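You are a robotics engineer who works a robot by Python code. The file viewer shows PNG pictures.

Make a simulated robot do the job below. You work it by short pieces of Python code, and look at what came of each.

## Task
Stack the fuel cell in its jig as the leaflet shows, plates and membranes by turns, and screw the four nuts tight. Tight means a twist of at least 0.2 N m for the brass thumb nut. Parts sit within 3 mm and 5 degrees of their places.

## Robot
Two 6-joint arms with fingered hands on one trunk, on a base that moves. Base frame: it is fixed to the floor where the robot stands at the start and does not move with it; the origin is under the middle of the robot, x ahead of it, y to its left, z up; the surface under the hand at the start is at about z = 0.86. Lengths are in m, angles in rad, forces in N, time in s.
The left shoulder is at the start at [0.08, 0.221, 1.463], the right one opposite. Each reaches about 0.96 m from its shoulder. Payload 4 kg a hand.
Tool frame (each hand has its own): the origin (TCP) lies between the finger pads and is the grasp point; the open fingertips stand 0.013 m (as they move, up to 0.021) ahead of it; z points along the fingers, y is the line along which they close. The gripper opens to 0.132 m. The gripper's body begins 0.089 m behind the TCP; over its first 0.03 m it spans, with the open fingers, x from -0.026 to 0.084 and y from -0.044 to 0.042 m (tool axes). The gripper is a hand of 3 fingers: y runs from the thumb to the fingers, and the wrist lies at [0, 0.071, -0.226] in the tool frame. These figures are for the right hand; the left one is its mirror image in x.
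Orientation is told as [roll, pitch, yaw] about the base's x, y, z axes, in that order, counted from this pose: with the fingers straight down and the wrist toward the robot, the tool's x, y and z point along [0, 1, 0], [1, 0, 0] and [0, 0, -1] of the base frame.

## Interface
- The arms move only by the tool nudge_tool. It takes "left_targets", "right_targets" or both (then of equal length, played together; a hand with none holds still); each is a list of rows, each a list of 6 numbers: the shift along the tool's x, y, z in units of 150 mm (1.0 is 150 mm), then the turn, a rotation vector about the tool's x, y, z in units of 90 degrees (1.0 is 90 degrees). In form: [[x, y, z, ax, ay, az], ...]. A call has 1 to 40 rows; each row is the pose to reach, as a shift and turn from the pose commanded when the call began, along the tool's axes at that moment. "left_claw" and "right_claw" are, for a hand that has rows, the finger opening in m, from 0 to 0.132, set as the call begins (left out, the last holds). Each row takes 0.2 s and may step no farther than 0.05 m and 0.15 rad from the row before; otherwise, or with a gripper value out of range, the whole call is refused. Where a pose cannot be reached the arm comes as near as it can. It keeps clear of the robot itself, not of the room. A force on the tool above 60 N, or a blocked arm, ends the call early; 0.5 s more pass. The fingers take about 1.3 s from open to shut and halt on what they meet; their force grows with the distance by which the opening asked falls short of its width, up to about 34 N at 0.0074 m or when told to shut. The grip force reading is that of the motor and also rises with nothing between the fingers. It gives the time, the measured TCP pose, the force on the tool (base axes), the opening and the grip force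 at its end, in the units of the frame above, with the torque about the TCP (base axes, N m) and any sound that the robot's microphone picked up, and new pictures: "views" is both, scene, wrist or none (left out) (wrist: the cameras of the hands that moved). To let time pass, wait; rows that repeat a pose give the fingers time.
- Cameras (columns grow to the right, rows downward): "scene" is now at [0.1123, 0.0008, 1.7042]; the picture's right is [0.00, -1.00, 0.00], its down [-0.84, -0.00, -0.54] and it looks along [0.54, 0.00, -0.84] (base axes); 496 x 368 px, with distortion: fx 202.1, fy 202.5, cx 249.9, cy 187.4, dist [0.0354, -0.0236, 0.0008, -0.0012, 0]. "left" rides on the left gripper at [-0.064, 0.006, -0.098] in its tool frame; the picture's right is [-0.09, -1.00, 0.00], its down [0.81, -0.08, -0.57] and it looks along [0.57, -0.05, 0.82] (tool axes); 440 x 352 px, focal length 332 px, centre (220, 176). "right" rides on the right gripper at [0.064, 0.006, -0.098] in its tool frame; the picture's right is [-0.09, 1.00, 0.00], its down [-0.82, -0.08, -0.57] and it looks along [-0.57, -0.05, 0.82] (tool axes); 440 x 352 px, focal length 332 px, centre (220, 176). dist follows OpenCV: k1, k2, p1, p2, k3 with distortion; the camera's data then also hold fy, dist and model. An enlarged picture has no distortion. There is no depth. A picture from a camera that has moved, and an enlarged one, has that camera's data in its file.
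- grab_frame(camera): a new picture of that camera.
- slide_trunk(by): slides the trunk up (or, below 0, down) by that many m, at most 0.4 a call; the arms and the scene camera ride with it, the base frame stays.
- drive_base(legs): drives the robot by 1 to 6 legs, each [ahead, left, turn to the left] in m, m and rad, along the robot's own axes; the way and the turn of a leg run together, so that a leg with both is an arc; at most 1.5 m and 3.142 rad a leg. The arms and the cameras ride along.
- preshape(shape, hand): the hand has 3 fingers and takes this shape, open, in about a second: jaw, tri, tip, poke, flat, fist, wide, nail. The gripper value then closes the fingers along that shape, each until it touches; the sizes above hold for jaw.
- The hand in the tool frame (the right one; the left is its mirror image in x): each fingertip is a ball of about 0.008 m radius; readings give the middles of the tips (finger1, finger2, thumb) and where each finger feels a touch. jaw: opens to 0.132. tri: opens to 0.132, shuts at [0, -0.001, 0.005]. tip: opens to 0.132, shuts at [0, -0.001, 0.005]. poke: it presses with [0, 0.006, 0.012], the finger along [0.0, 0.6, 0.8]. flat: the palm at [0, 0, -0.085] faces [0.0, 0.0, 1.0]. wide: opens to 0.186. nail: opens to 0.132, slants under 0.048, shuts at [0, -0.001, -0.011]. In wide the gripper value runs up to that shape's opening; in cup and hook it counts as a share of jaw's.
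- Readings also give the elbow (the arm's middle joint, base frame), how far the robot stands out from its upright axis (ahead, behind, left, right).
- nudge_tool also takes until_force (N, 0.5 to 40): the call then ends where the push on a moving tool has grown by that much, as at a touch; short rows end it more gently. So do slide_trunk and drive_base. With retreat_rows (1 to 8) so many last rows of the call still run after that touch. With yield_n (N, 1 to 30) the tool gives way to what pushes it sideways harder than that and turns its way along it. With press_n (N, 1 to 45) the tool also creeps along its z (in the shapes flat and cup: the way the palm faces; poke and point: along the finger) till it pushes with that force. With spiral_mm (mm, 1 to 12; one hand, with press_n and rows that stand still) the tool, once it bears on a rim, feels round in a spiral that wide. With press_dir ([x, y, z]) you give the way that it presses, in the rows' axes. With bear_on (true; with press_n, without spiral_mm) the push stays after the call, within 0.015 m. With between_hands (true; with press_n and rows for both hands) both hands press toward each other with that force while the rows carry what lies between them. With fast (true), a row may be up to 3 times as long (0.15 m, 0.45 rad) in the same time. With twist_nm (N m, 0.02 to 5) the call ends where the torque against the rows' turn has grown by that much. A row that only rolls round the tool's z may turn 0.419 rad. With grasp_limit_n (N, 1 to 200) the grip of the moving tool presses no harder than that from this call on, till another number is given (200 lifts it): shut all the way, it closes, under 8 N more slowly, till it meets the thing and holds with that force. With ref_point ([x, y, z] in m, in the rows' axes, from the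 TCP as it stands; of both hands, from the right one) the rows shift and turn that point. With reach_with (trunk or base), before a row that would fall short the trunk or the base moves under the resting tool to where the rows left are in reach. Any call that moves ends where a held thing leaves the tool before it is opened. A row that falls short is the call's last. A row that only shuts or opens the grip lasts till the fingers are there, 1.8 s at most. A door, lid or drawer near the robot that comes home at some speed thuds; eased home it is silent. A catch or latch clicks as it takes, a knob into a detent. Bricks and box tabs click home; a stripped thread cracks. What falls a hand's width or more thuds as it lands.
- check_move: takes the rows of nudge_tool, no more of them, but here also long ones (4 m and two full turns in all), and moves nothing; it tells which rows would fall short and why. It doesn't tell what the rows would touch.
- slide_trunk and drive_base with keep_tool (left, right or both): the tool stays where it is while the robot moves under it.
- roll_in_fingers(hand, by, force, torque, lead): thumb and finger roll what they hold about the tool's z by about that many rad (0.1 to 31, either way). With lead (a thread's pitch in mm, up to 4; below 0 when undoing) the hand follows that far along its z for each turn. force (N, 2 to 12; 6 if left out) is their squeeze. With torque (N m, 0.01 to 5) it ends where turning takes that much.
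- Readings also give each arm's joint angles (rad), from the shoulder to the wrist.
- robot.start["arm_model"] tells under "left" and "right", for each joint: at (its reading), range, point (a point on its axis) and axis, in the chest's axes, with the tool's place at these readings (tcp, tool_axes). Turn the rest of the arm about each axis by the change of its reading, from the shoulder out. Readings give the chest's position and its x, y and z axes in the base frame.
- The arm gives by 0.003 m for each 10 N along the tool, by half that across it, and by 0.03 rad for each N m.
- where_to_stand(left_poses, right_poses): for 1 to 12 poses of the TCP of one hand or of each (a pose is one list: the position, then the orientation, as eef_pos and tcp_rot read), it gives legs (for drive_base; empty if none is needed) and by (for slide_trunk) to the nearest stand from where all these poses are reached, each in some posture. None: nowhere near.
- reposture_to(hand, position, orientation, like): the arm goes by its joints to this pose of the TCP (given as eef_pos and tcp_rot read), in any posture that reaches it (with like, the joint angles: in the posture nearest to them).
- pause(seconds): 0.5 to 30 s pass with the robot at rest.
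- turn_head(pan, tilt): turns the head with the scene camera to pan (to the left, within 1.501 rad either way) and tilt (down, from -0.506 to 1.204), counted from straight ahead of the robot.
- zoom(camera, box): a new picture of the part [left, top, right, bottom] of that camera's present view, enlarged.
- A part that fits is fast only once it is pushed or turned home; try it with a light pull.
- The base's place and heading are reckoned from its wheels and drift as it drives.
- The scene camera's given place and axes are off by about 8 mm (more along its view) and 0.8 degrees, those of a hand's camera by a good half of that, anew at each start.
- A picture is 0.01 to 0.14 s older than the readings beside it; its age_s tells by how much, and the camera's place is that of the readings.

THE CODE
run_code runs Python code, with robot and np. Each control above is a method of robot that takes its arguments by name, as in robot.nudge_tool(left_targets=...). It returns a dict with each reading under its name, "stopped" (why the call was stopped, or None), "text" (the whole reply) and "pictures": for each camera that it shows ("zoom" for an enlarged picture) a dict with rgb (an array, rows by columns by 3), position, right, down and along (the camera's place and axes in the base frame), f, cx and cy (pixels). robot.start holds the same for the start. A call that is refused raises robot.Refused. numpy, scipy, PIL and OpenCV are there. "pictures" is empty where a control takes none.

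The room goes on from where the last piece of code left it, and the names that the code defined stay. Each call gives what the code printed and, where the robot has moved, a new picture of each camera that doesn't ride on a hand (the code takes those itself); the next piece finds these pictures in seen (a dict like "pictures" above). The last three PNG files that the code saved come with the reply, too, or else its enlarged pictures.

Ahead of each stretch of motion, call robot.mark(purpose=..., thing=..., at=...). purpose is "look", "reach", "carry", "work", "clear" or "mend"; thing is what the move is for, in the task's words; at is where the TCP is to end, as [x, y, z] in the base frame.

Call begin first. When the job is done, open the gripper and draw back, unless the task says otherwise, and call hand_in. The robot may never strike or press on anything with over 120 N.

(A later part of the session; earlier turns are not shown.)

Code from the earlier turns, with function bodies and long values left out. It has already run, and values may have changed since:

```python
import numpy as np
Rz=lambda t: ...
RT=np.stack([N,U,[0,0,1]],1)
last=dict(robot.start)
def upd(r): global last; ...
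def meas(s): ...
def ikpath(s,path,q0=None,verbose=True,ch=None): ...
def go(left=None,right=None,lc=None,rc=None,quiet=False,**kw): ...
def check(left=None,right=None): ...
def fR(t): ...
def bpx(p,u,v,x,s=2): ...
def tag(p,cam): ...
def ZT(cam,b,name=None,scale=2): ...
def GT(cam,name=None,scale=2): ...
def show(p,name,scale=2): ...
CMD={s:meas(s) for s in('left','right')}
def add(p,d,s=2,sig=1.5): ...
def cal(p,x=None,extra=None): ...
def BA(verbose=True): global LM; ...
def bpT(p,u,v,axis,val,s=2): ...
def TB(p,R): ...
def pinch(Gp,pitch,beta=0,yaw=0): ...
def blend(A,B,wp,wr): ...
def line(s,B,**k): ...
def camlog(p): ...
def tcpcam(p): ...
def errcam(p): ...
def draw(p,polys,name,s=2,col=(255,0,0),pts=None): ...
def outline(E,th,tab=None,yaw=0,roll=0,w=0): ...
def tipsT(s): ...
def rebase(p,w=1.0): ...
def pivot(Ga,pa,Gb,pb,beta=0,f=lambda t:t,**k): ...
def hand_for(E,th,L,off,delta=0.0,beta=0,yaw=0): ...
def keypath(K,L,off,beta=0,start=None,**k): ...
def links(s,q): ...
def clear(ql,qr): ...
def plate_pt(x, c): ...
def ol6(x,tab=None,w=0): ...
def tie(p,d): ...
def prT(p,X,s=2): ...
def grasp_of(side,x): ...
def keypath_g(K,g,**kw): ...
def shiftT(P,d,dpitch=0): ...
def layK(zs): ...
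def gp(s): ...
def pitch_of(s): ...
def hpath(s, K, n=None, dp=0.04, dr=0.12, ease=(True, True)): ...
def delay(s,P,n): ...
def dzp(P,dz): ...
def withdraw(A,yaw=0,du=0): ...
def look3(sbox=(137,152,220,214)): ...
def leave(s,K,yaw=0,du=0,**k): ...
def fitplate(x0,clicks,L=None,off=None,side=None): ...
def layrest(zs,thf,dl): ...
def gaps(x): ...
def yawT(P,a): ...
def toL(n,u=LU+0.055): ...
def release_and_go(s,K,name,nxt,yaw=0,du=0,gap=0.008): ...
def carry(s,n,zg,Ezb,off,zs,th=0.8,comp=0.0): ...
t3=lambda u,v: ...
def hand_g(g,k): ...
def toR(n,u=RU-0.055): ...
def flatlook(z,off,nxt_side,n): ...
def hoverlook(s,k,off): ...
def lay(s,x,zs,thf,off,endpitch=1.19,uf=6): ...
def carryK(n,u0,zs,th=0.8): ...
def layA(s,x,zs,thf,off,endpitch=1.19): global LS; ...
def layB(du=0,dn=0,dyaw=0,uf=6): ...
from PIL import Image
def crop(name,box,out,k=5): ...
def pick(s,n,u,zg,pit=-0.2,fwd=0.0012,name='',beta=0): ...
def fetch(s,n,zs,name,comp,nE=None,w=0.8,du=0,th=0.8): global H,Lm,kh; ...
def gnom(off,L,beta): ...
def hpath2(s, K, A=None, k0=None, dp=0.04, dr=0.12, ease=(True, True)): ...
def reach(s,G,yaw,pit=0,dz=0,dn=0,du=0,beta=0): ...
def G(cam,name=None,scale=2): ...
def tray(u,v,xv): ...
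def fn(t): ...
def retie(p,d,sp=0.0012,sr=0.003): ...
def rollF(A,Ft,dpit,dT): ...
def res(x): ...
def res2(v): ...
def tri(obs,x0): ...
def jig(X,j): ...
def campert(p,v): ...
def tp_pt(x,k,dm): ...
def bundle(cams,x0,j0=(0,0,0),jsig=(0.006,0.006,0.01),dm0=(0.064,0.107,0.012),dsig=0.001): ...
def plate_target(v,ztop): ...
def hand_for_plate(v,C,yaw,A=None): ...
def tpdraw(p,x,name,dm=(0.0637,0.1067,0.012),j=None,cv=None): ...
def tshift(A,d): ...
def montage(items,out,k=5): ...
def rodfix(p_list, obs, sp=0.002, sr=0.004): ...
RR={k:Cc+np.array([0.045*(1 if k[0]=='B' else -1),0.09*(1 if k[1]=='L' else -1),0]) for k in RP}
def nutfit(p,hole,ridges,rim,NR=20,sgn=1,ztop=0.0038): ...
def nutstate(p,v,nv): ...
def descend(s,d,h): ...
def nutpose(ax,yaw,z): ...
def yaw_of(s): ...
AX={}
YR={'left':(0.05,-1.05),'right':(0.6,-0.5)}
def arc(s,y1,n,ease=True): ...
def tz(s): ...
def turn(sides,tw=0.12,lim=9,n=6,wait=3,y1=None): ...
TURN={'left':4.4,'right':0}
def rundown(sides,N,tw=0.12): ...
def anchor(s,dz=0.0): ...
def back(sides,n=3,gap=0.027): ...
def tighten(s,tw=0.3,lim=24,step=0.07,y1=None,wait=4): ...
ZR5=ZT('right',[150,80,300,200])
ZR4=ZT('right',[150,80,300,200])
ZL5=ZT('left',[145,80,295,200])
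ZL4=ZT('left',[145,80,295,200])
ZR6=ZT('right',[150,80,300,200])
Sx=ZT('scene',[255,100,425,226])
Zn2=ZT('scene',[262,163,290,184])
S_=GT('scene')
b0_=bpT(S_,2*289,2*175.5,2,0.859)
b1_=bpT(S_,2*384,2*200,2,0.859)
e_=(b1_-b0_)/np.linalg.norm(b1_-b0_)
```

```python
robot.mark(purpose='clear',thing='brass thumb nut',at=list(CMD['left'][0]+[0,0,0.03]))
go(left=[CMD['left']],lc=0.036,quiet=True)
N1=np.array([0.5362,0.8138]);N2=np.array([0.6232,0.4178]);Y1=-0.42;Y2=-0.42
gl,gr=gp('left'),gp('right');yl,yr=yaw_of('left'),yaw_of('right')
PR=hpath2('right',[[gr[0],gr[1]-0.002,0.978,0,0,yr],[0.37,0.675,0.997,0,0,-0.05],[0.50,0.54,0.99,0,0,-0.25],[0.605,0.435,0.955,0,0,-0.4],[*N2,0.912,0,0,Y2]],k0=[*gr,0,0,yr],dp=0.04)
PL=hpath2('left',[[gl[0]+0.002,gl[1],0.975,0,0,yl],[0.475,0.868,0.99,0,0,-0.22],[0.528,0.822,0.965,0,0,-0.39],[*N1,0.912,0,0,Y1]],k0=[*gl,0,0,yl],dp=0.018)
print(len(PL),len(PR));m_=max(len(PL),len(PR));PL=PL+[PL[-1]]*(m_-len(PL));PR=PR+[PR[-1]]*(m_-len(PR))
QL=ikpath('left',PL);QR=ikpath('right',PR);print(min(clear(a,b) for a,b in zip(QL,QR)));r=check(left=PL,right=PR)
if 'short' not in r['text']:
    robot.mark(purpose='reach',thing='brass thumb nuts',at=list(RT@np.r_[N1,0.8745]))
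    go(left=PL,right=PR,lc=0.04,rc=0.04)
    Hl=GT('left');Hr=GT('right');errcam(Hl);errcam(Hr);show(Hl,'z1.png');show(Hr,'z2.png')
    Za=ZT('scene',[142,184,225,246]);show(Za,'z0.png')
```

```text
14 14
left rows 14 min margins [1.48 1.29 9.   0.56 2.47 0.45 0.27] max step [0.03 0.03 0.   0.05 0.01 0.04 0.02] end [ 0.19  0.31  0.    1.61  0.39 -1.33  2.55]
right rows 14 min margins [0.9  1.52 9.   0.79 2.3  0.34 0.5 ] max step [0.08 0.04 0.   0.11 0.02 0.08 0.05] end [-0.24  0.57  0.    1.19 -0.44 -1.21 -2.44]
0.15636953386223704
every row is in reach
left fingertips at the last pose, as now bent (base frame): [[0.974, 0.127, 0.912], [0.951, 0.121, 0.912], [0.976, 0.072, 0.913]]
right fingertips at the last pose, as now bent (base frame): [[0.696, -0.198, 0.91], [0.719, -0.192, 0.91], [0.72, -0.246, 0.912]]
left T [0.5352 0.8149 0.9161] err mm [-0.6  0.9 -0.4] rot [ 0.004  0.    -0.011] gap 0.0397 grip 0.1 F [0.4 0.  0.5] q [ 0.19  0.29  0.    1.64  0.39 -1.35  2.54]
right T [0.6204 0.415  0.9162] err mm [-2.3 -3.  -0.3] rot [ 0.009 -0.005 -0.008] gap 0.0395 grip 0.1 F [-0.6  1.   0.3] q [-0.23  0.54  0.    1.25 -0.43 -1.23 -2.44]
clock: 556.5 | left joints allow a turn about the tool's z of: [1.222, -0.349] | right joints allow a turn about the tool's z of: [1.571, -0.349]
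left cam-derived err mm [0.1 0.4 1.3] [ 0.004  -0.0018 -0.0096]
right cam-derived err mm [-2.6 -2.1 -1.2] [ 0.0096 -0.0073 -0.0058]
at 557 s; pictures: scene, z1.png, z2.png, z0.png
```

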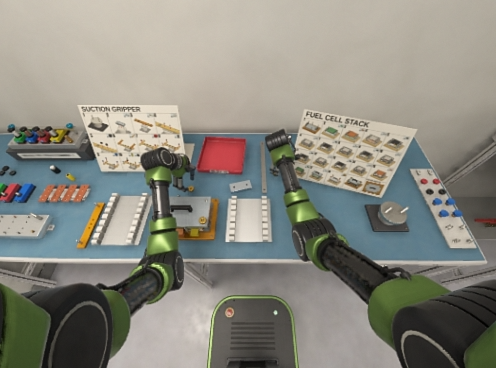

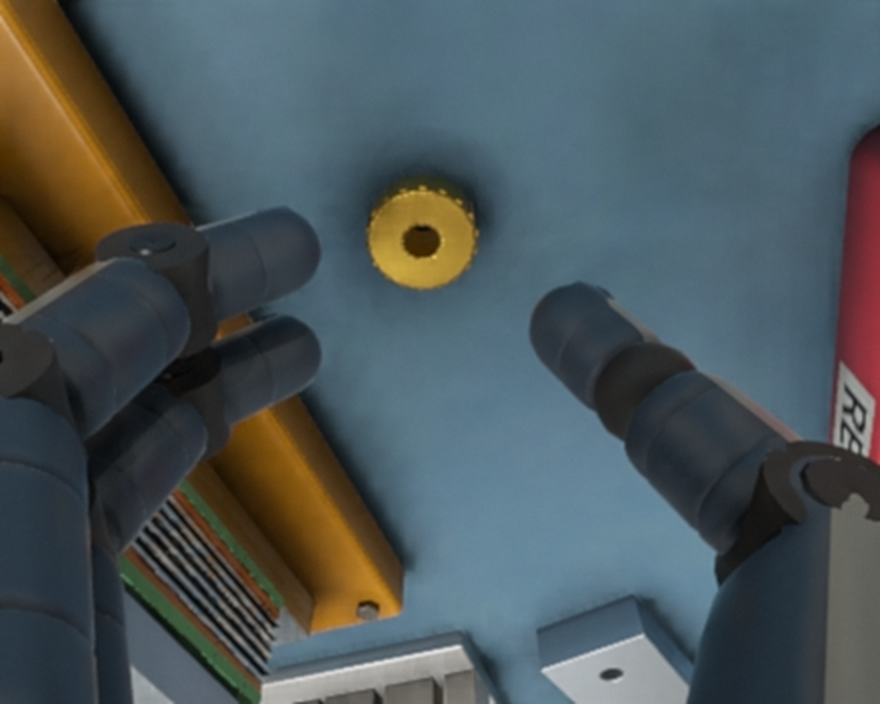

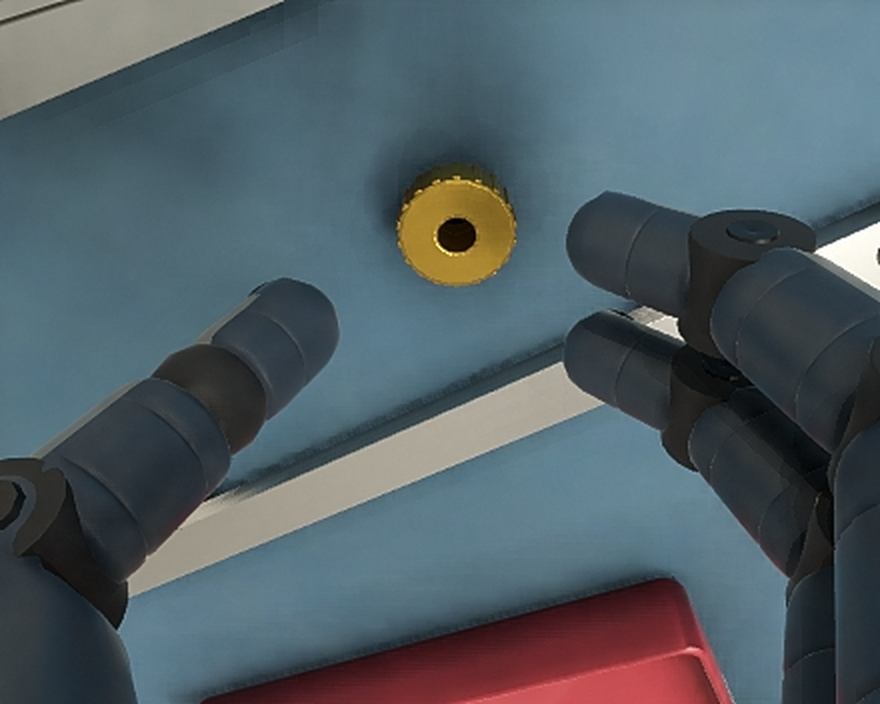

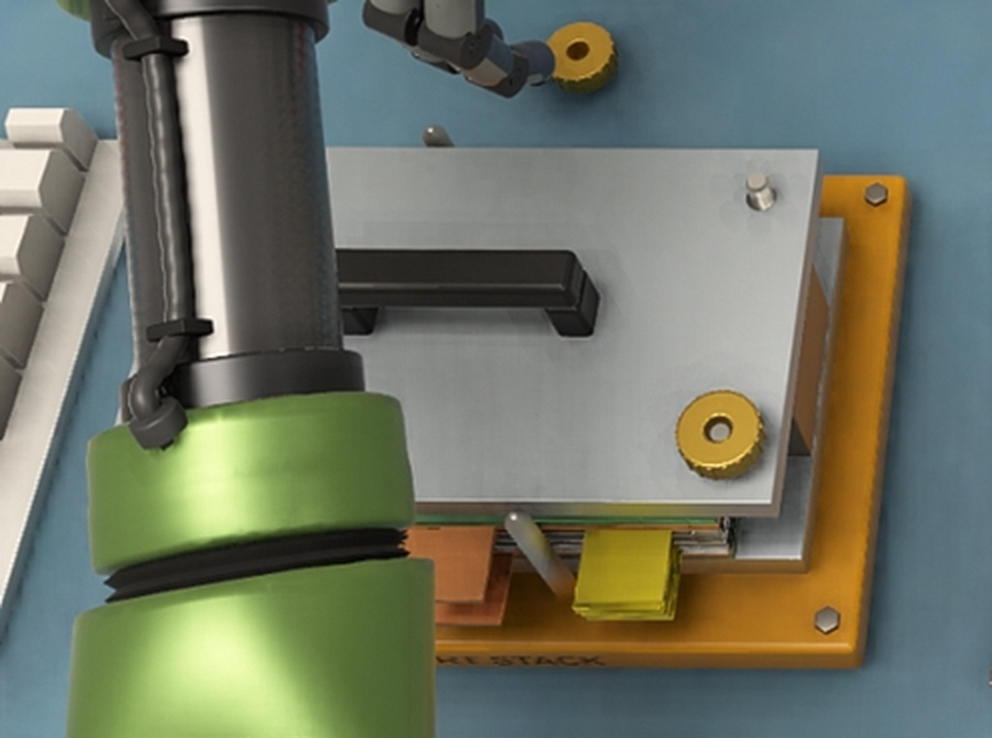

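```python
PP={}
for s_,p,uv,yw in(('left',Hl,(422,241),Y1),('right',Hr,(457,235),Y2)):
    rebase(p,1.0);X=bpT(p,*uv,2,0.8715);print(s_,X,(CMD[s_][1].T@(RT@X-CMD[s_][0])).round(4))
    B=nutpose(X[:2],yw,0.878);A=CMD[s_]
    PP[s_]=[(np.r_[(A[0]+(B[0]-A[0])*w)[:2],A[0][2]+(B[0][2]-A[0][2])*f_],blend(A,B,w,w)[1]) for w,f_ in[(0.5,0.22),(0.9,0.54),(1,0.83),(1,1)]]
go(left=PP['left'],right=PP['right'],lc=0.036,rc=0.036)
r=go(left=[CMD['left']]*6,right=[CMD['right']]*6,press_n=2)
Hl=GT('left');Hr=GT('right');show(Hl,'z1.png');show(Hr,'z2.png')
```

```text
left [0.5342 0.8122 0.8715] [0.003  0.0006 0.0463]
right [0.6209 0.4197 0.8715] [-0.0032  0.001   0.0439]
left T [0.5351 0.8124 0.8772] err mm [ 0.1  0.6 -0.8] rot [ 0.004 -0.001 -0.003] gap 0.035 grip 0.0 F [-0.3 -0.2  0.4] q [ 0.18  0.27  0.    1.56  0.4  -1.24  2.51]
right T [0.6219 0.4184 0.8773] err mm [ 0.2 -0.9 -0.7] rot [-0.003 -0.001 -0.01 ] gap 0.0371 grip 0.0 F [ 0.   0.  -0.8] q [-0.24  0.55  0.    1.13 -0.46 -1.14 -2.39]
clock: 557.8 | left joints allow a turn about the tool's z of: [1.396, -0.349] | right joints allow a turn about the tool's z of: [1.222, -0.349]
left T [0.5342 0.8124 0.8749] err mm [0. 0. 0.] rot [0. 0. 0.] gap 0.0352 grip 0.1 F [ 0.2 -0.5  2.1] q [ 0.18  0.27  0.    1.54  0.4  -1.24  2.51]
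right T [0.622  0.4191 0.8732] err mm [0. 0. 0.] rot [0. 0. 0.] gap 0.0371 grip 0.0 F [-0.8 -0.9  4.1] q [-0.24  0.55  0.    1.12 -0.47 -1.12 -2.38]
clock: 559.6 | left_mean force: [0.09, -0.18, 1.22] | left_touch: [[-0.0097, 0.0261, 0.0146], -, [0.0027, -0.0282, 0.0146]] | right_mean force: [-0.12, 0.23, 0.76] | right_touch: [[0.0115, 0.0249, 0.0137], [-0.0123, 0.0261, 0.0145], [0.0002, -0.0287, 0.0143]] | left joints allow a turn about the tool's z of: [1.396, -0.349] | right joints allow a turn about the tool's z of: [1.222, -0.349]
at 560 s; pictures: scene, z1.png, z2.png
```

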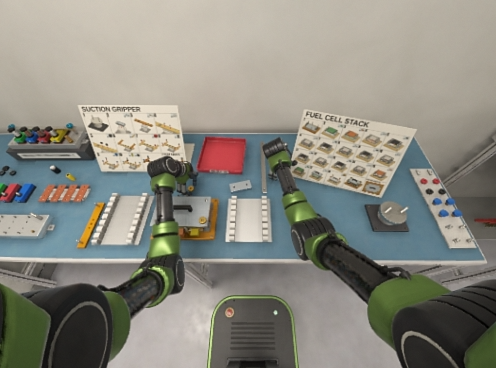

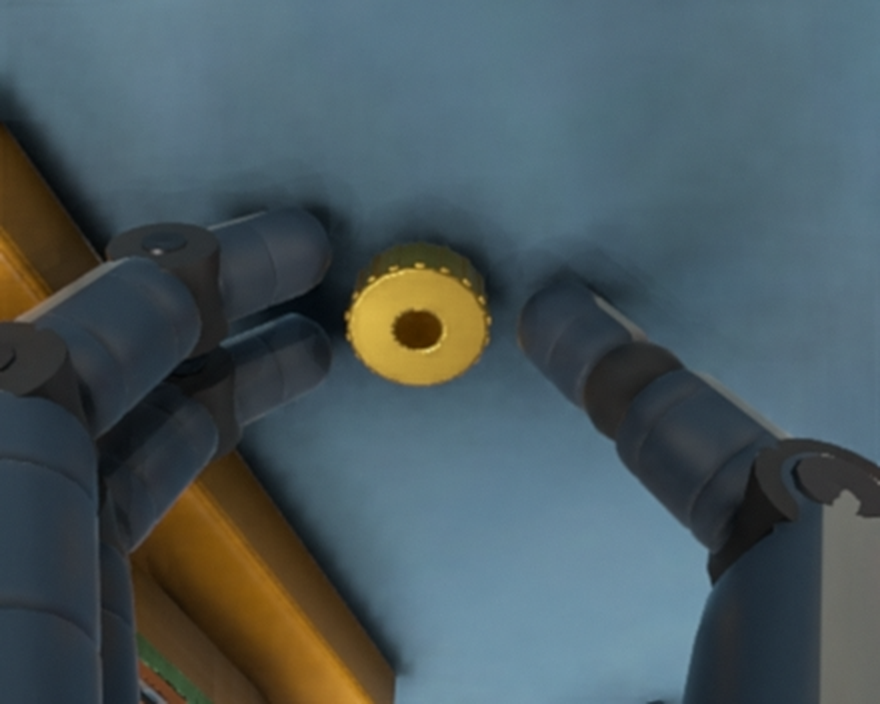

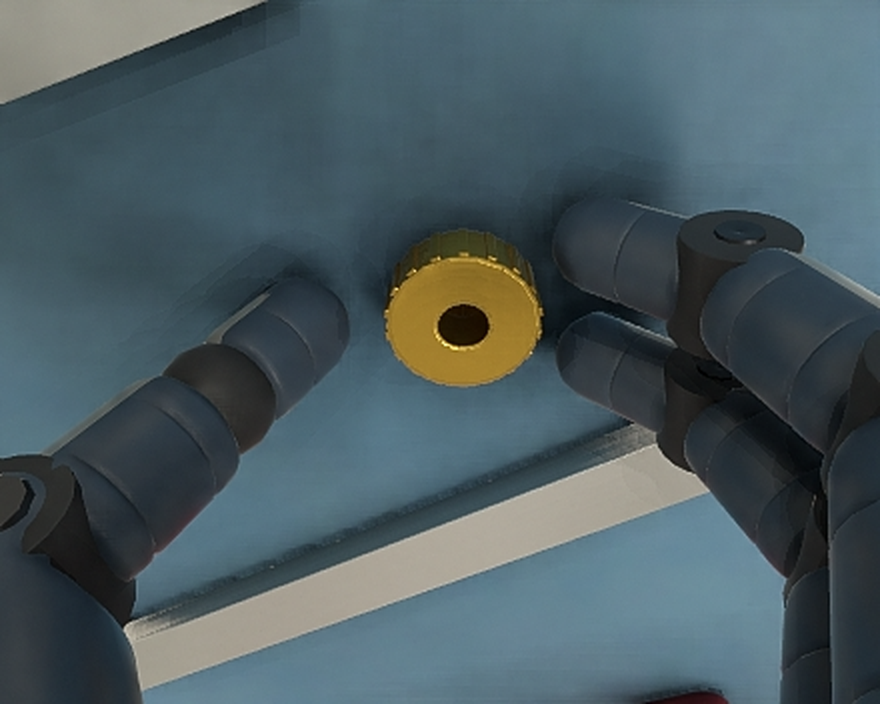

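```python
robot.mark(purpose='carry',thing='brass thumb nuts',at=list(RT@(RR['FL']+[0,0,0.01])))
r=go(left=[CMD['left']]*5,right=[CMD['right']]*5,lc=0.0,rc=0.0,grasp_limit_n=9)
for s_,k,ys in(('left','FL',(0.25,0.15,-0.8,-0.9,-1.0)),('right','BR',(0.6,0.5,-0.5,-0.6))):
    for y_ in ys: print(s_,y_,ikpath(s_,[nutpose(RR[k][:2],y_,0.959)],verbose=False)[0].round(2))
YFL=0.15;YBR=0.5
gl,gr=gp('left'),gp('right')
PL=hpath2('left',[[gl[0],gl[1],0.895,0,0,Y1],[0.532,0.822,0.955,0,0,-0.4],[0.49,0.865,1.005,0,0,-0.25],[0.40,0.893,1.013,0,0,0.0],[*RR['FL'][:2],1.0,0,0,YFL]],k0=[*gl,0,0,Y1],dp=0.026)
PR=hpath2('right',[[gr[0],gr[1],0.892,0,0,Y2],[0.61,0.435,0.94,0,0,-0.38],[0.54,0.55,1.0,0,0,0.0],[0.46,0.675,1.012,0,0,0.38],[*RR['BR'][:2],1.0,0,0,YBR]],k0=[*gr,0,0,Y2],dp=0.033)
print(len(PL),len(PR));m_=max(len(PL),len(PR));PL=PL+[PL[-1]]*(m_-len(PL));PR=PR+[PR[-1]]*(m_-len(PR))
QL=ikpath('left',PL);QR=ikpath('right',PR);print(min(clear(a,b) for a,b in zip(QL,QR)));r=check(left=PL,right=PR)
if 'short' not in r['text'] and min(last['left_grip_force'],last['right_grip_force'])>5 and min(last['left_finger_gap'],last['right_finger_gap'])>0.012:
    go(left=PL,right=PR)
    Hl=GT('left');Hr=GT('right');errcam(Hl);errcam(Hr)
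    show(Hl,'z0.png');ZL1=ZT('left',[145,80,295,200]);ZR1=ZT('right',[150,80,300,200]);show(ZL1,'z1.png');show(ZR1,'z2.png')
```

```text
left T [0.534  0.8129 0.8747] err mm [-0.3  0.5 -0.2] rot [-0.002  0.001  0.   ] gap 0.0171 grip 8.8 F [0.5 0.4 1.1] q [ 0.18  0.27  0.    1.54  0.4  -1.24  2.51]
right T [0.6218 0.4196 0.8757] err mm [-0.2  0.5  2.5] rot [0.008 0.003 0.002] gap 0.0189 grip 0.0 F [-3.2  1.2  5.7] q [-0.24  0.55  0.    1.12 -0.46 -1.13 -2.38]
clock: 561.2 | left_mean force: [-0.6, 0.74, 2.57] | left_touch: [[-0.0065, 0.0122, 0.0036], [0.0087, 0.0131, 0.0076], [-0.0003, -0.0089, 0.0037]] | right_mean force: [-1.02, 2.01, 5.1] | right_touch: [-, [-0.0111, 0.0191, 0.0148], -] | left joints allow a turn about the tool's z of: [1.396, -0.349] | right joints allow a turn about the tool's z of: [1.222, -0.349]
left 0.25 [ 0.42 -0.1   0.    2.24  0.11 -1.45  2.99]
left 0.15 [ 0.44 -0.1   0.    2.24  0.19 -1.46  2.89]
left -0.8 [ 0.57  0.03  0.    2.11  0.73 -1.88  2.08]
left -0.9 [ 0.57  0.04  0.    2.09  0.76 -1.93  2.01]
left -1.0 [ 0.57  0.06  0.    2.07  0.79 -1.99  1.95]
right 0.6 [-0.76  0.45  0.    1.52 -0.11 -1.27 -2.98]
right 0.5 [-0.78  0.45  0.    1.51 -0.19 -1.29 -2.87]
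right -0.5 [-0.86  0.59  0.    1.29 -0.69 -1.67 -1.92]
right -0.6 [-0.86  0.61  0.    1.25 -0.71 -1.72 -1.84]
14 15
left rows 15 min margins [1.42 1.12 9.   0.24 2.47 0.36 0.08] max step [0.03 0.07 0.   0.08 0.03 0.06 0.04] end [ 0.44 -0.03  0.    2.32  0.19 -1.61  2.92]
right rows 15 min margins [1.09 1.6  9.   0.93 2.4  0.55 0.11] max step [0.05 0.01 0.   0.1  0.03 0.08 0.06] end [-0.78  0.49  0.    1.59 -0.18 -1.4  -2.89]
0.20138137630854355
every row is in reach
left fingertips at the last pose, as now bent (base frame): [[0.905, 0.318, 0.998], [0.89, 0.3, 0.998], [0.922, 0.287, 1.0]]
right fingertips at the last pose, as now bent (base frame): [[0.803, 0.111, 0.999], [0.812, 0.133, 1.0], [0.844, 0.107, 1.001]]
at 561 s; pictures: scene
```

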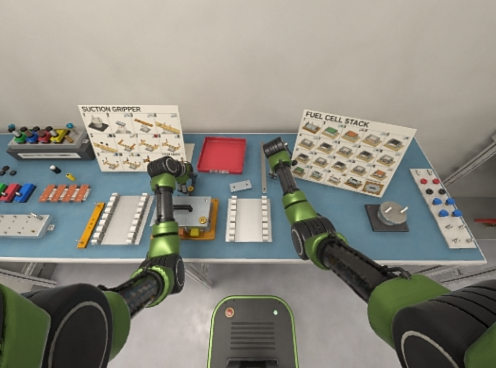

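```python
A=CMD['right'];r=go(right=[shiftT(A,[0,0,0.0007])]*3)
print(last['right_fingertips']);Hr=GT('right');show(Hr,'z2.png')
```

```text
right T [0.6209 0.4191 0.8746] err mm [-1.1  0.   0.7] rot [0.003 0.003 0.003] gap 0.0168 grip 9.3 F [-0.3  0.6  2.9] q [-0.24  0.55  0.    1.12 -0.46 -1.13 -2.38]
clock: 562.3 | left_mean force: [-0.3, 0.52, 1.75] | left_touch: [[-0.0083, 0.0123, 0.0046], [0.0077, 0.0125, 0.0068], [0.0001, -0.0084, 0.0037]] | right_mean force: [-0.61, 1.49, 3.37] | right_touch: [[0.0085, 0.0129, 0.0052], [-0.008, 0.012, 0.0092], [-0.0012, -0.0095, 0.0045]] | right joints allow a turn about the tool's z of: [1.222, -0.349]
[[0.012, 0.0178, 0.0057], [-0.012, 0.015, 0.0044], [0.0003, -0.016, 0.0043]]
at 562 s; pictures: scene, z2.png
```

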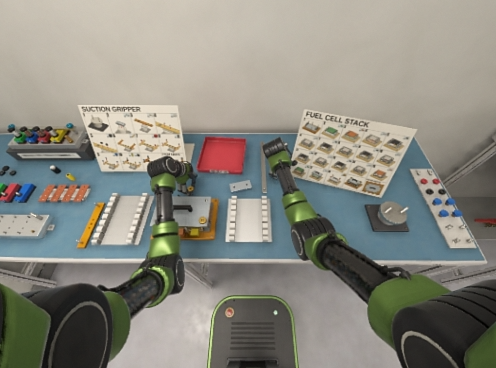

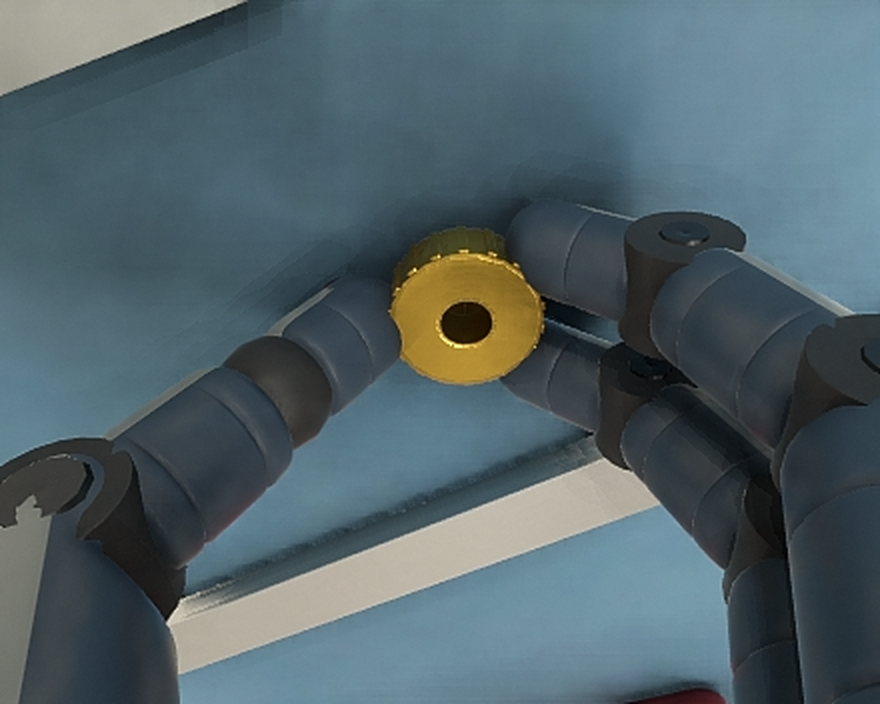

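```python
YFL=0.1;YBR=0.45
gl,gr=gp('left'),gp('right')
PL=hpath2('left',[[gl[0],gl[1],0.895,0,0,Y1],[0.532,0.822,0.955,0,0,-0.4],[0.49,0.865,1.005,0,0,-0.25],[0.40,0.893,1.013,0,0,-0.03],[*RR['FL'][:2],1.0,0,0,YFL]],k0=[*gl,0,0,Y1],dp=0.025)
PR=hpath2('right',[[gr[0],gr[1],0.892,0,0,Y2],[0.61,0.435,0.94,0,0,-0.38],[0.54,0.55,1.0,0,0,0.0],[0.46,0.675,1.012,0,0,0.35],[*RR['BR'][:2],1.0,0,0,YBR]],k0=[*gr,0,0,Y2],dp=0.033)
go(left=PL,right=PR)
Hl=GT('left');Hr=GT('right');errcam(Hl);errcam(Hr)
ZL1=ZT('left',[145,80,295,200]);ZR1=ZT('right',[150,80,300,200])
show(Hl,'hl.png');show(Hr,'hr.png');M_=Image.new('RGB',(1760,704));M_.paste(Image.open('hl.png'),(0,0));M_.paste(Image.open('hr.png'),(880,0));M_.save('z0.png')
show(ZL1,'z1.png');show(ZR1,'z2.png')
for p in(Hl,Hr): print({k:prT(p,RR[k]).round(0).tolist() for k in RR})
```

```text
left T [0.3421 0.8944 1.0019] err mm [-1.  -0.6 -2.6] rot [-0.004  0.004  0.005] gap 0.017 grip 8.6 F [ 0.5 -0.2  0.7] q [ 0.46 -0.04  0.    2.33  0.23 -1.63  2.88]
right T [0.4324 0.7123 1.0051] err mm [-0.8 -2.5  0.6] rot [0.007 0.006 0.007] gap 0.016 grip 9.4 F [ 0.2  0.4 -0.3] q [-0.78  0.48  0.    1.61 -0.21 -1.43 -2.85]
clock: 565.9 | left_touch: [[-0.0079, 0.0121, 0.0047], [0.0061, 0.0122, 0.0046], [-0.0005, -0.0089, 0.0041]] | right_touch: [[0.0074, 0.013, 0.0048], [-0.0071, 0.011, 0.0056], [-0.0005, -0.0103, 0.0043]] | left joints allow a turn about the tool's z of: [0.873, 0.0] | right joints allow a turn about the tool's z of: [1.396, -0.175]
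left cam-derived err mm [-0.2 -0.4 -1.3] [-0.0071  0.0041  0.0065]
right cam-derived err mm [ 0.4 -1.9  0.3] [0.0055 0.007  0.0077]
{'BL': [769.0, 283.0], 'BR': [563.0, 654.0], 'FL': [430.0, 221.0], 'FR': [347.0, 630.0]}
{'BL': [277.0, 623.0], 'BR': [447.0, 214.0], 'FL': [492.0, 666.0], 'FR': [763.0, 326.0]}
at 566 s; pictures: scene, z0.png, z1.png, z2.png
```

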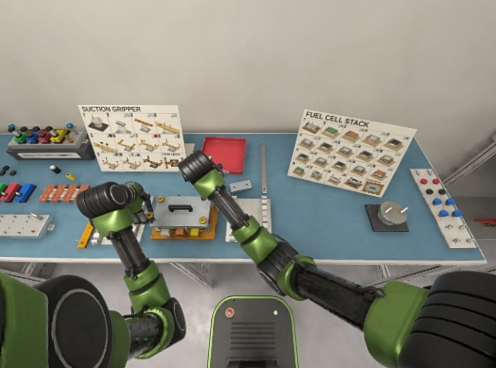

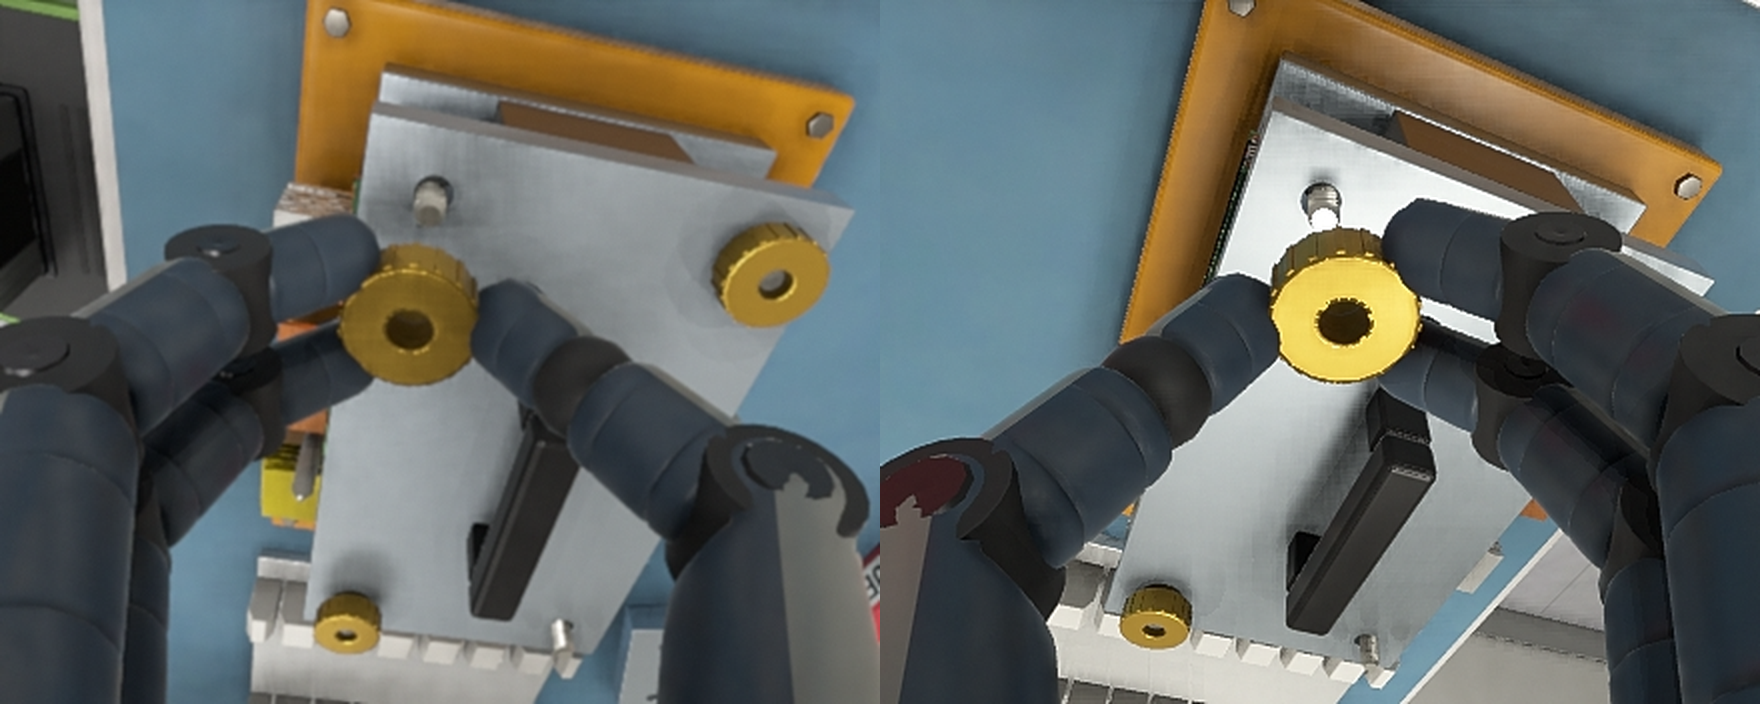

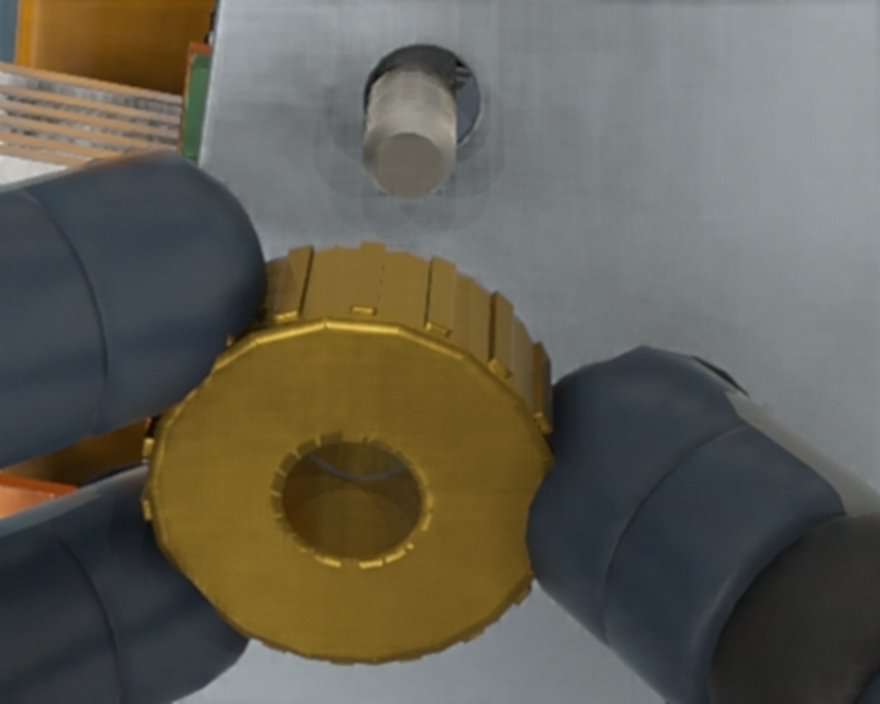

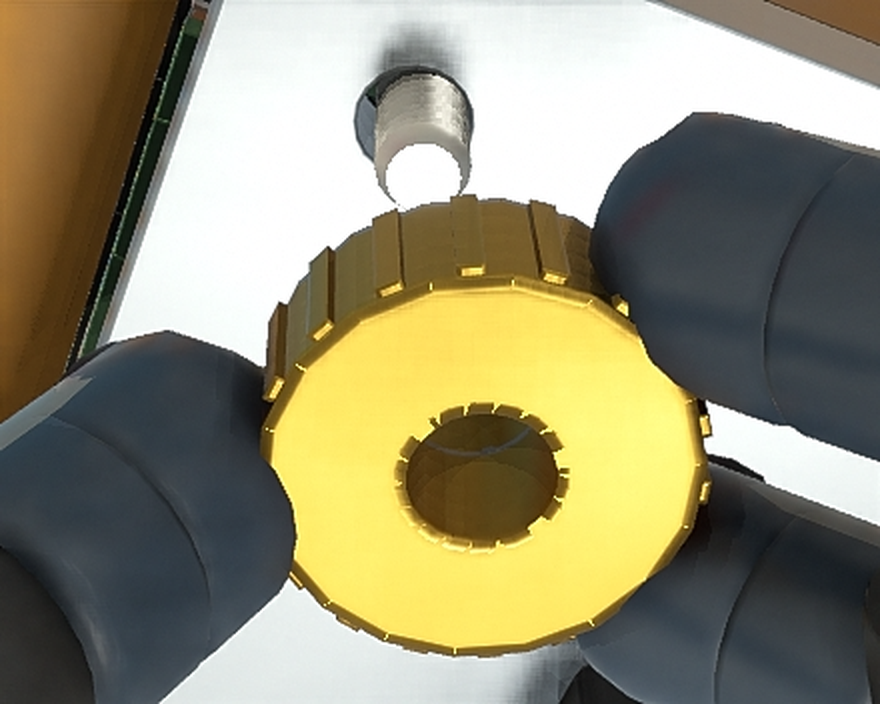

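```python
RR['nBL']=RR['BL']+[0,0,0.0023];RR['nFR']=RR['FR']+[0,0,0.0023]
vL=rodfix([Hl,ZL1],[(1,'FL',(410,164),2),(0,'nBL',(776,281),1.5),(0,'nFR',(346,635),1.5),(0,'BR',(563,654),1.5)])
vR=rodfix([Hr,ZR1],[(1,'BR',(423,179),2),(0,'nBL',(274,630),1.5),(0,'FL',(491,663),1.5)])
nL=nutfit(ZL1,(353,500),[((287,317),(302,246)),((364,311),(373,243)),((438,328),(444,260)),((499,369),(503,294))],[(326,319),(398,325),(466,352),(152,480),(552,470),(370,661),(230,625),(490,625)],NR=18,ztop=0.0008)
nR=nutfit(ZR1,(482,477),[((323,331),(322,249)),((391,289),(386,211)),((471,272),(464,196)),((554,277),(543,202))],[(432,283),(513,278),(358,314),(703,450),(460,654),(271,440),(340,615),(620,607)],NR=18,ztop=0.0008)
bL,aL=nutstate(ZL1,vL,nL);bR,aR=nutstate(ZR1,vR,nR);dL=bL-RR['FL'];dR=bR-RR['BR'];print((dL*1000).round(1),aL.round(3),(dR*1000).round(1),aR.round(3))
```

```text
cam shift [ 0.1 -1.8 -0.8] [ 0.0005 -0.0016 -0.0003] res [-0.2 -0.9 -0.6  2.   0.4 -0.1  1.  -0.4]
 cam shift [ 0.9 -2.5  0.9] [0.0017 0.0032 0.0012] res [-0.3 -0.6  1.7 -1.1 -0.9  2.5]
 nut in tool [-0.0003  0.0021  0.0011] tilt [0.039 0.022] R,h,R0 [0.0132 0.0101 0.0128] cost 5.6 [-0.2  1.3  0.4  0.1 -0.3  0.6 -0.4  0.1  0.2 -0.9 -0.3  0.5 -0.  -0.8  0.4 -0.6  0.1  1.1  0.2  0.5  0.1  0.5  0.4  0.8 -1.2 -1.   0.4 -0.4  0.6 -0.8  0.4
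  0.2]
 nut in tool [0.0005 0.0016 0.001 ] tilt [ 0.024 -0.022] R,h,R0 [0.0132 0.0105 0.0129] cost 9.4 [ 0.6  1.3  0.2 -0.2  0.5  1.6  0.1 -0.1  0.6  0.4  0.6 -1.  -0.2 -1.1  0.2  0.3 -0.9 -0.5 -0.4 -0.1 -0.1 -0.5 -0.6  2.4 -1.   0.3  0.3 -0.4  1.  -0.6  0.2
 -0.2]
[-2.1 -2.4 35.3] [ 0.038 -0.025 -0.999] [-0.8 -5.1 38.9] [ 0.002  0.037 -0.999]
at 566 s; pictures: none, as the robot has not moved
```

```python
go(left=descend('left',dL,dL[2]-0.002),right=descend('right',dR,dR[2]-0.002))
zl0,zr0=meas('left')[0][2],meas('right')[0][2]
r=go(left=[CMD['left']]*12,right=[CMD['right']]*12,press_n=3)
print('sank mm',(zl0-meas('left')[0][2])*1000,(zr0-meas('right')[0][2])*1000,last['left_moment'],last['right_moment'])
ZL2=ZT('left',[145,80,295,200]);ZR2=ZT('right',[150,80,300,200]);show(ZL2,'z1.png');show(ZR2,'z2.png')
```

```text
left T [0.3444 0.8972 0.9695] err mm [-0.9 -0.2 -1.7] rot [-0.005  0.003  0.005] gap 0.0163 grip 9.3 F [-0.5  0.2  0.2] q [ 0.46 -0.08  0.    2.26  0.23 -1.52  2.85]
right T [0.4326 0.7196 0.9684] err mm [-1.3 -0.4  0.8] rot [0.007 0.006 0.007] gap 0.016 grip 9.2 F [ 0.2  0.9 -1. ] q [-0.79  0.46  0.    1.54 -0.22 -1.33 -2.82]
clock: 567.3 | left_touch: [[-0.0085, 0.0123, 0.0052], [0.007, 0.0121, 0.0046], [0.0, -0.0104, 0.0038]] | right_touch: [[0.0083, 0.0134, 0.0057], [-0.0071, 0.011, 0.0048], [0.0005, -0.0097, 0.0041]] | left joints allow a turn about the tool's z of: [1.047, 0.0] | right joints allow a turn about the tool's z of: [1.571, -0.175]
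left T [0.3438 0.8962 0.9599] err mm [0. 0. 0.] rot [0. 0. 0.] gap 0.0178 grip 8.8 F [ 0.5 -2.9 -1.5] q [ 0.46 -0.1   0.    2.25  0.23 -1.49  2.84]
right T [0.4323 0.7191 0.9603] err mm [0. 0. 0.] rot [0. 0. 0.] gap 0.016 grip 8.8 F [-1.4  0.6  2.6] q [-0.79  0.45  0.    1.52 -0.22 -1.31 -2.82]
clock: 569.9 | left_mean force: [-0.75, -0.57, 0.05] | left_touch: [[-0.0083, 0.0113, 0.0051], [0.0077, 0.0121, 0.0047], [0.0008, -0.0106, 0.0041]] | right_mean force: [0.01, -0.02, 1.05] | right_touch: [[0.0086, 0.0128, 0.0047], [-0.0062, 0.0104, 0.0043], [0.0002, -0.0101, 0.0041]] | left joints allow a turn about the tool's z of: [1.047, -0.175] | right joints allow a turn about the tool's z of: [1.571, -0.175]
sank mm 9.600000000000053 8.099999999999996 [0.0, -0.01, 0.04] [-0.03, 0.02, 0.02]
at 570 s; pictures: scene, z1.png, z2.png
```

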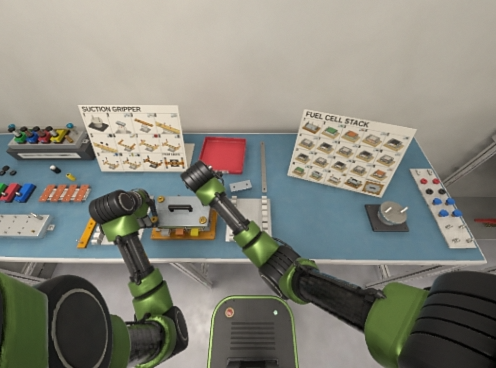

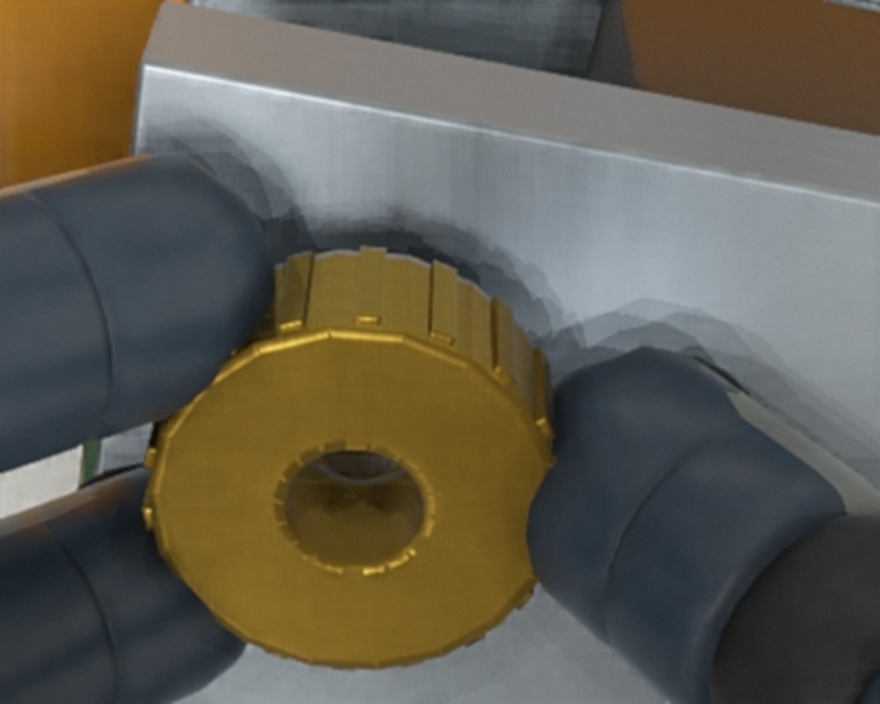

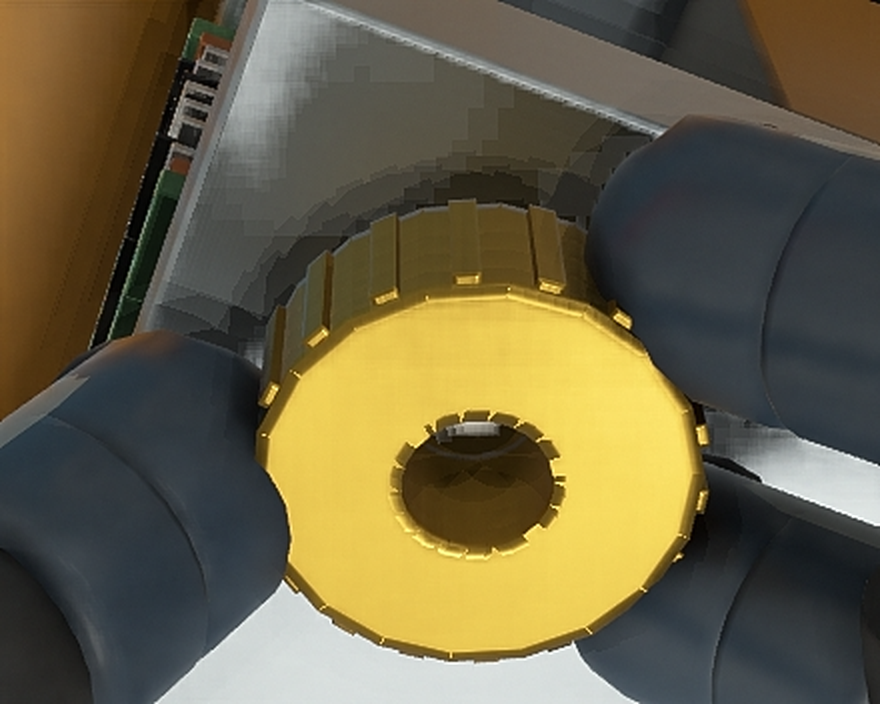

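```python
YR={'left':(0.15,-0.9),'right':(0.55,-0.48)};TURN={'left':0,'right':0}
def spin(s,c,dy,n,d0=(0,0,0)):
    p_,R_=CMD[s];C_=p_+R_@np.array(c);o=[]
    for t in np.arange(1,n+1)/n:
        t=0.6*t+0.4*(0.5-0.5*np.cos(np.pi*t));Rn=Rz(dy*t)@R_;o.append((C_-Rn@np.array(c)+RT@np.array(d0)*min(1,3*t),Rn))
    return o
cL,cR=[-0.0003,0.0019,0],[0.0003,0.0012,0]
robot.mark(purpose='work',thing='brass thumb nuts',at=list(CMD['left'][0]))
yl,yr=yaw_of('left'),yaw_of('right')
r=go(left=spin('left',cL,-0.9-yl,8,(0,-0.0006,0)),right=spin('right',cR,-0.48-yr,8),press_n=2)
TURN['left']+=yl-yaw_of('left');TURN['right']+=yr-yaw_of('right');print(last['left_moment'],last['right_moment'],TURN)
ZL3=ZT('left',[145,80,295,200]);ZR3=ZT('right',[150,80,300,200]);show(ZL3,'z1.png');show(ZR3,'z2.png')
```

```text
left T [0.3429 0.8934 0.9599] err mm [0. 0. 0.] rot [0. 0. 0.] gap 0.0181 grip 9.4 F [-2.1 -3.3  0.9] q [ 0.58  0.04  0.    2.1   0.76 -1.95  2.02]
right T [0.4346 0.7162 0.9599] err mm [0. 0. 0.] rot [0. 0. 0.] gap 0.016 grip 9.4 F [ 3.5  0.6 -0.5] q [-0.87  0.57  0.    1.32 -0.69 -1.68 -1.93]
clock: 572.1 | left_touch: [[-0.0075, 0.0112, 0.0044], [0.0069, 0.0124, 0.0044], [0.0001, -0.0102, 0.0034]] | right_touch: [[0.0086, 0.0115, 0.004], [-0.0068, 0.0093, 0.0054], [-0.0004, -0.0112, 0.0043]] | left joints allow a turn about the tool's z of: [0.0, -1.047] | right joints allow a turn about the tool's z of: [0.524, -1.047]
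[-0.03, 0.02, 0.03] [-0.01, 0.0, 0.03] {'left': np.float64(1.0059999999999998), 'right': np.float64(0.944)}
at 572 s; pictures: scene, z1.png, z2.png
```

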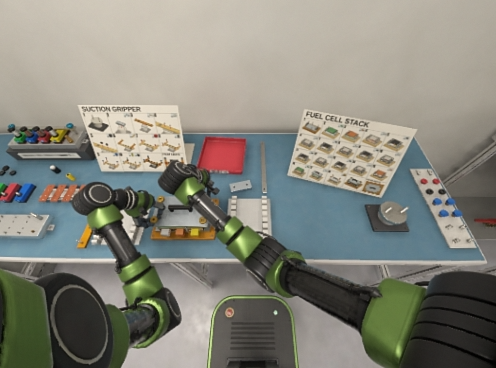

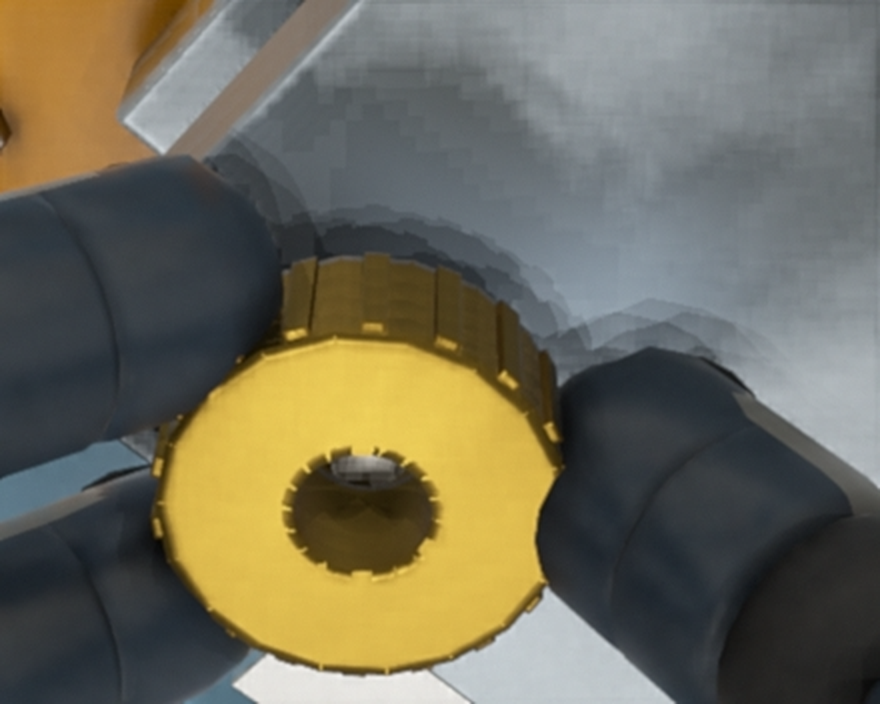

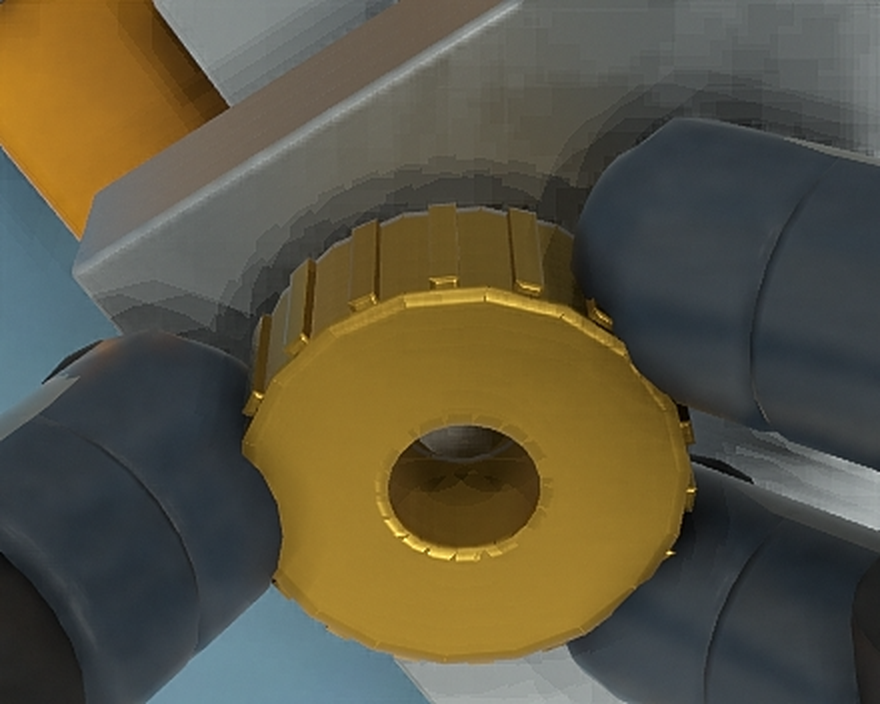

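```python
anchor('left',-0.0003);anchor('right',-0.0003);AX['left']+=[-0.0004,-0.0006];AX['right']+=[0.0006,0.0001]
QL=ikpath('left',arc('left',0.15,6));QR=ikpath('right',arc('right',0.55,6));print([round(clear(a,b),3) for a,b in zip(QL,QR)])
r=rundown(['left','right'],7)
ZL4=ZT('left',[145,80,295,200]);show(ZL4,'z1.png');ZR4=ZT('right',[150,80,300,200]);show(ZR4,'z2.png')
```

```text
left rows 6 min margins [1.3  1.05 9.   0.32 2.15 0.15 0.11] max step [0.03 0.03 0.   0.04 0.12 0.11 0.18] end [ 0.44 -0.11  0.    2.25  0.19 -1.46  2.89]
right rows 6 min margins [1.01 1.6  9.   1.05 2.21 0.41 0.08] max step [0.02 0.03 0.   0.05 0.12 0.09 0.2 ] end [-0.77  0.45  0.    1.51 -0.15 -1.27 -2.92]
[np.float64(0.175), np.float64(0.183), np.float64(0.191), np.float64(0.197), np.float64(0.199), np.float64(0.199)]
left t 578.0 turned 1.05 tot 2.1 Mz 0.05 F [-2.9 -0.2 -0.1] grip 9.1 gap 0.0189 z 0.9594 
right t 578.0 turned 1.03 tot 2.0 Mz 0.03 F [ 2.6 -1.6  0.6] grip 9.3 gap 0.016 z 0.9581 
left t 583.3 turned 1.05 tot 3.1 Mz 0.07 F [-4.2 -0.7  0.7] grip 9.3 gap 0.0174 z 0.9592 
right t 583.3 turned 1.03 tot 3.0 Mz 0.0 F [ 1.5 -1.5 -0.8] grip 9.2 gap 0.018 z 0.9591 
left t 589.6 turned 1.05 tot 4.2 Mz 0.03 F [-3.8  1.3 -0.5] grip 8.8 gap 0.0172 z 0.9586 
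right t 589.6 turned 1.03 tot 4.0 Mz 0.03 F [ 0.6 -4.  -0.6] grip 9.4 gap 0.0158 z 0.9578 
left t 595.9 turned 1.05 tot 5.2 Mz 0.01 F [-3.1  1.  -0.1] grip 8.9 gap 0.0181 z 0.9576 
right t 595.9 turned 1.03 tot 5.1 Mz 0.03 F [ 1.4 -2.9 -0.3] grip 8.7 gap 0.0156 z 0.959 
left t 601.0 turned 1.05 tot 6.3 Mz 0.08 F [-3.7  0.2  0.1] grip 9.1 gap 0.0158 z 0.9585 
right t 601.0 turned 1.03 tot 6.1 Mz 0.05 F [ 1.6 -3.1  0.4] grip 9.7 gap 0.0167 z 0.9594 
left t 606.8 turned 1.05 tot 7.3 Mz 0.01 F [-1.1 -0.1  0.3] grip 8.4 gap 0.0164 z 0.9598 
right t 606.8 turned 1.03 tot 7.1 Mz 0.0 F [ 2.6 -1.1  0.3] grip 5.8 gap 0.0183 z 0.9593 
left t 611.9 turned 1.05 tot 8.4 Mz 0.02 F [-3.7 -0.2  1.4] grip 8.4 gap 0.0158 z 0.9581 
right t 611.9 turned 1.03 tot 8.2 Mz 0.0 F [ 0.3 -4.1  0.7] grip 9.6 gap 0.0178 z 0.959
at 612 s; pictures: scene, z1.png, z2.png
```

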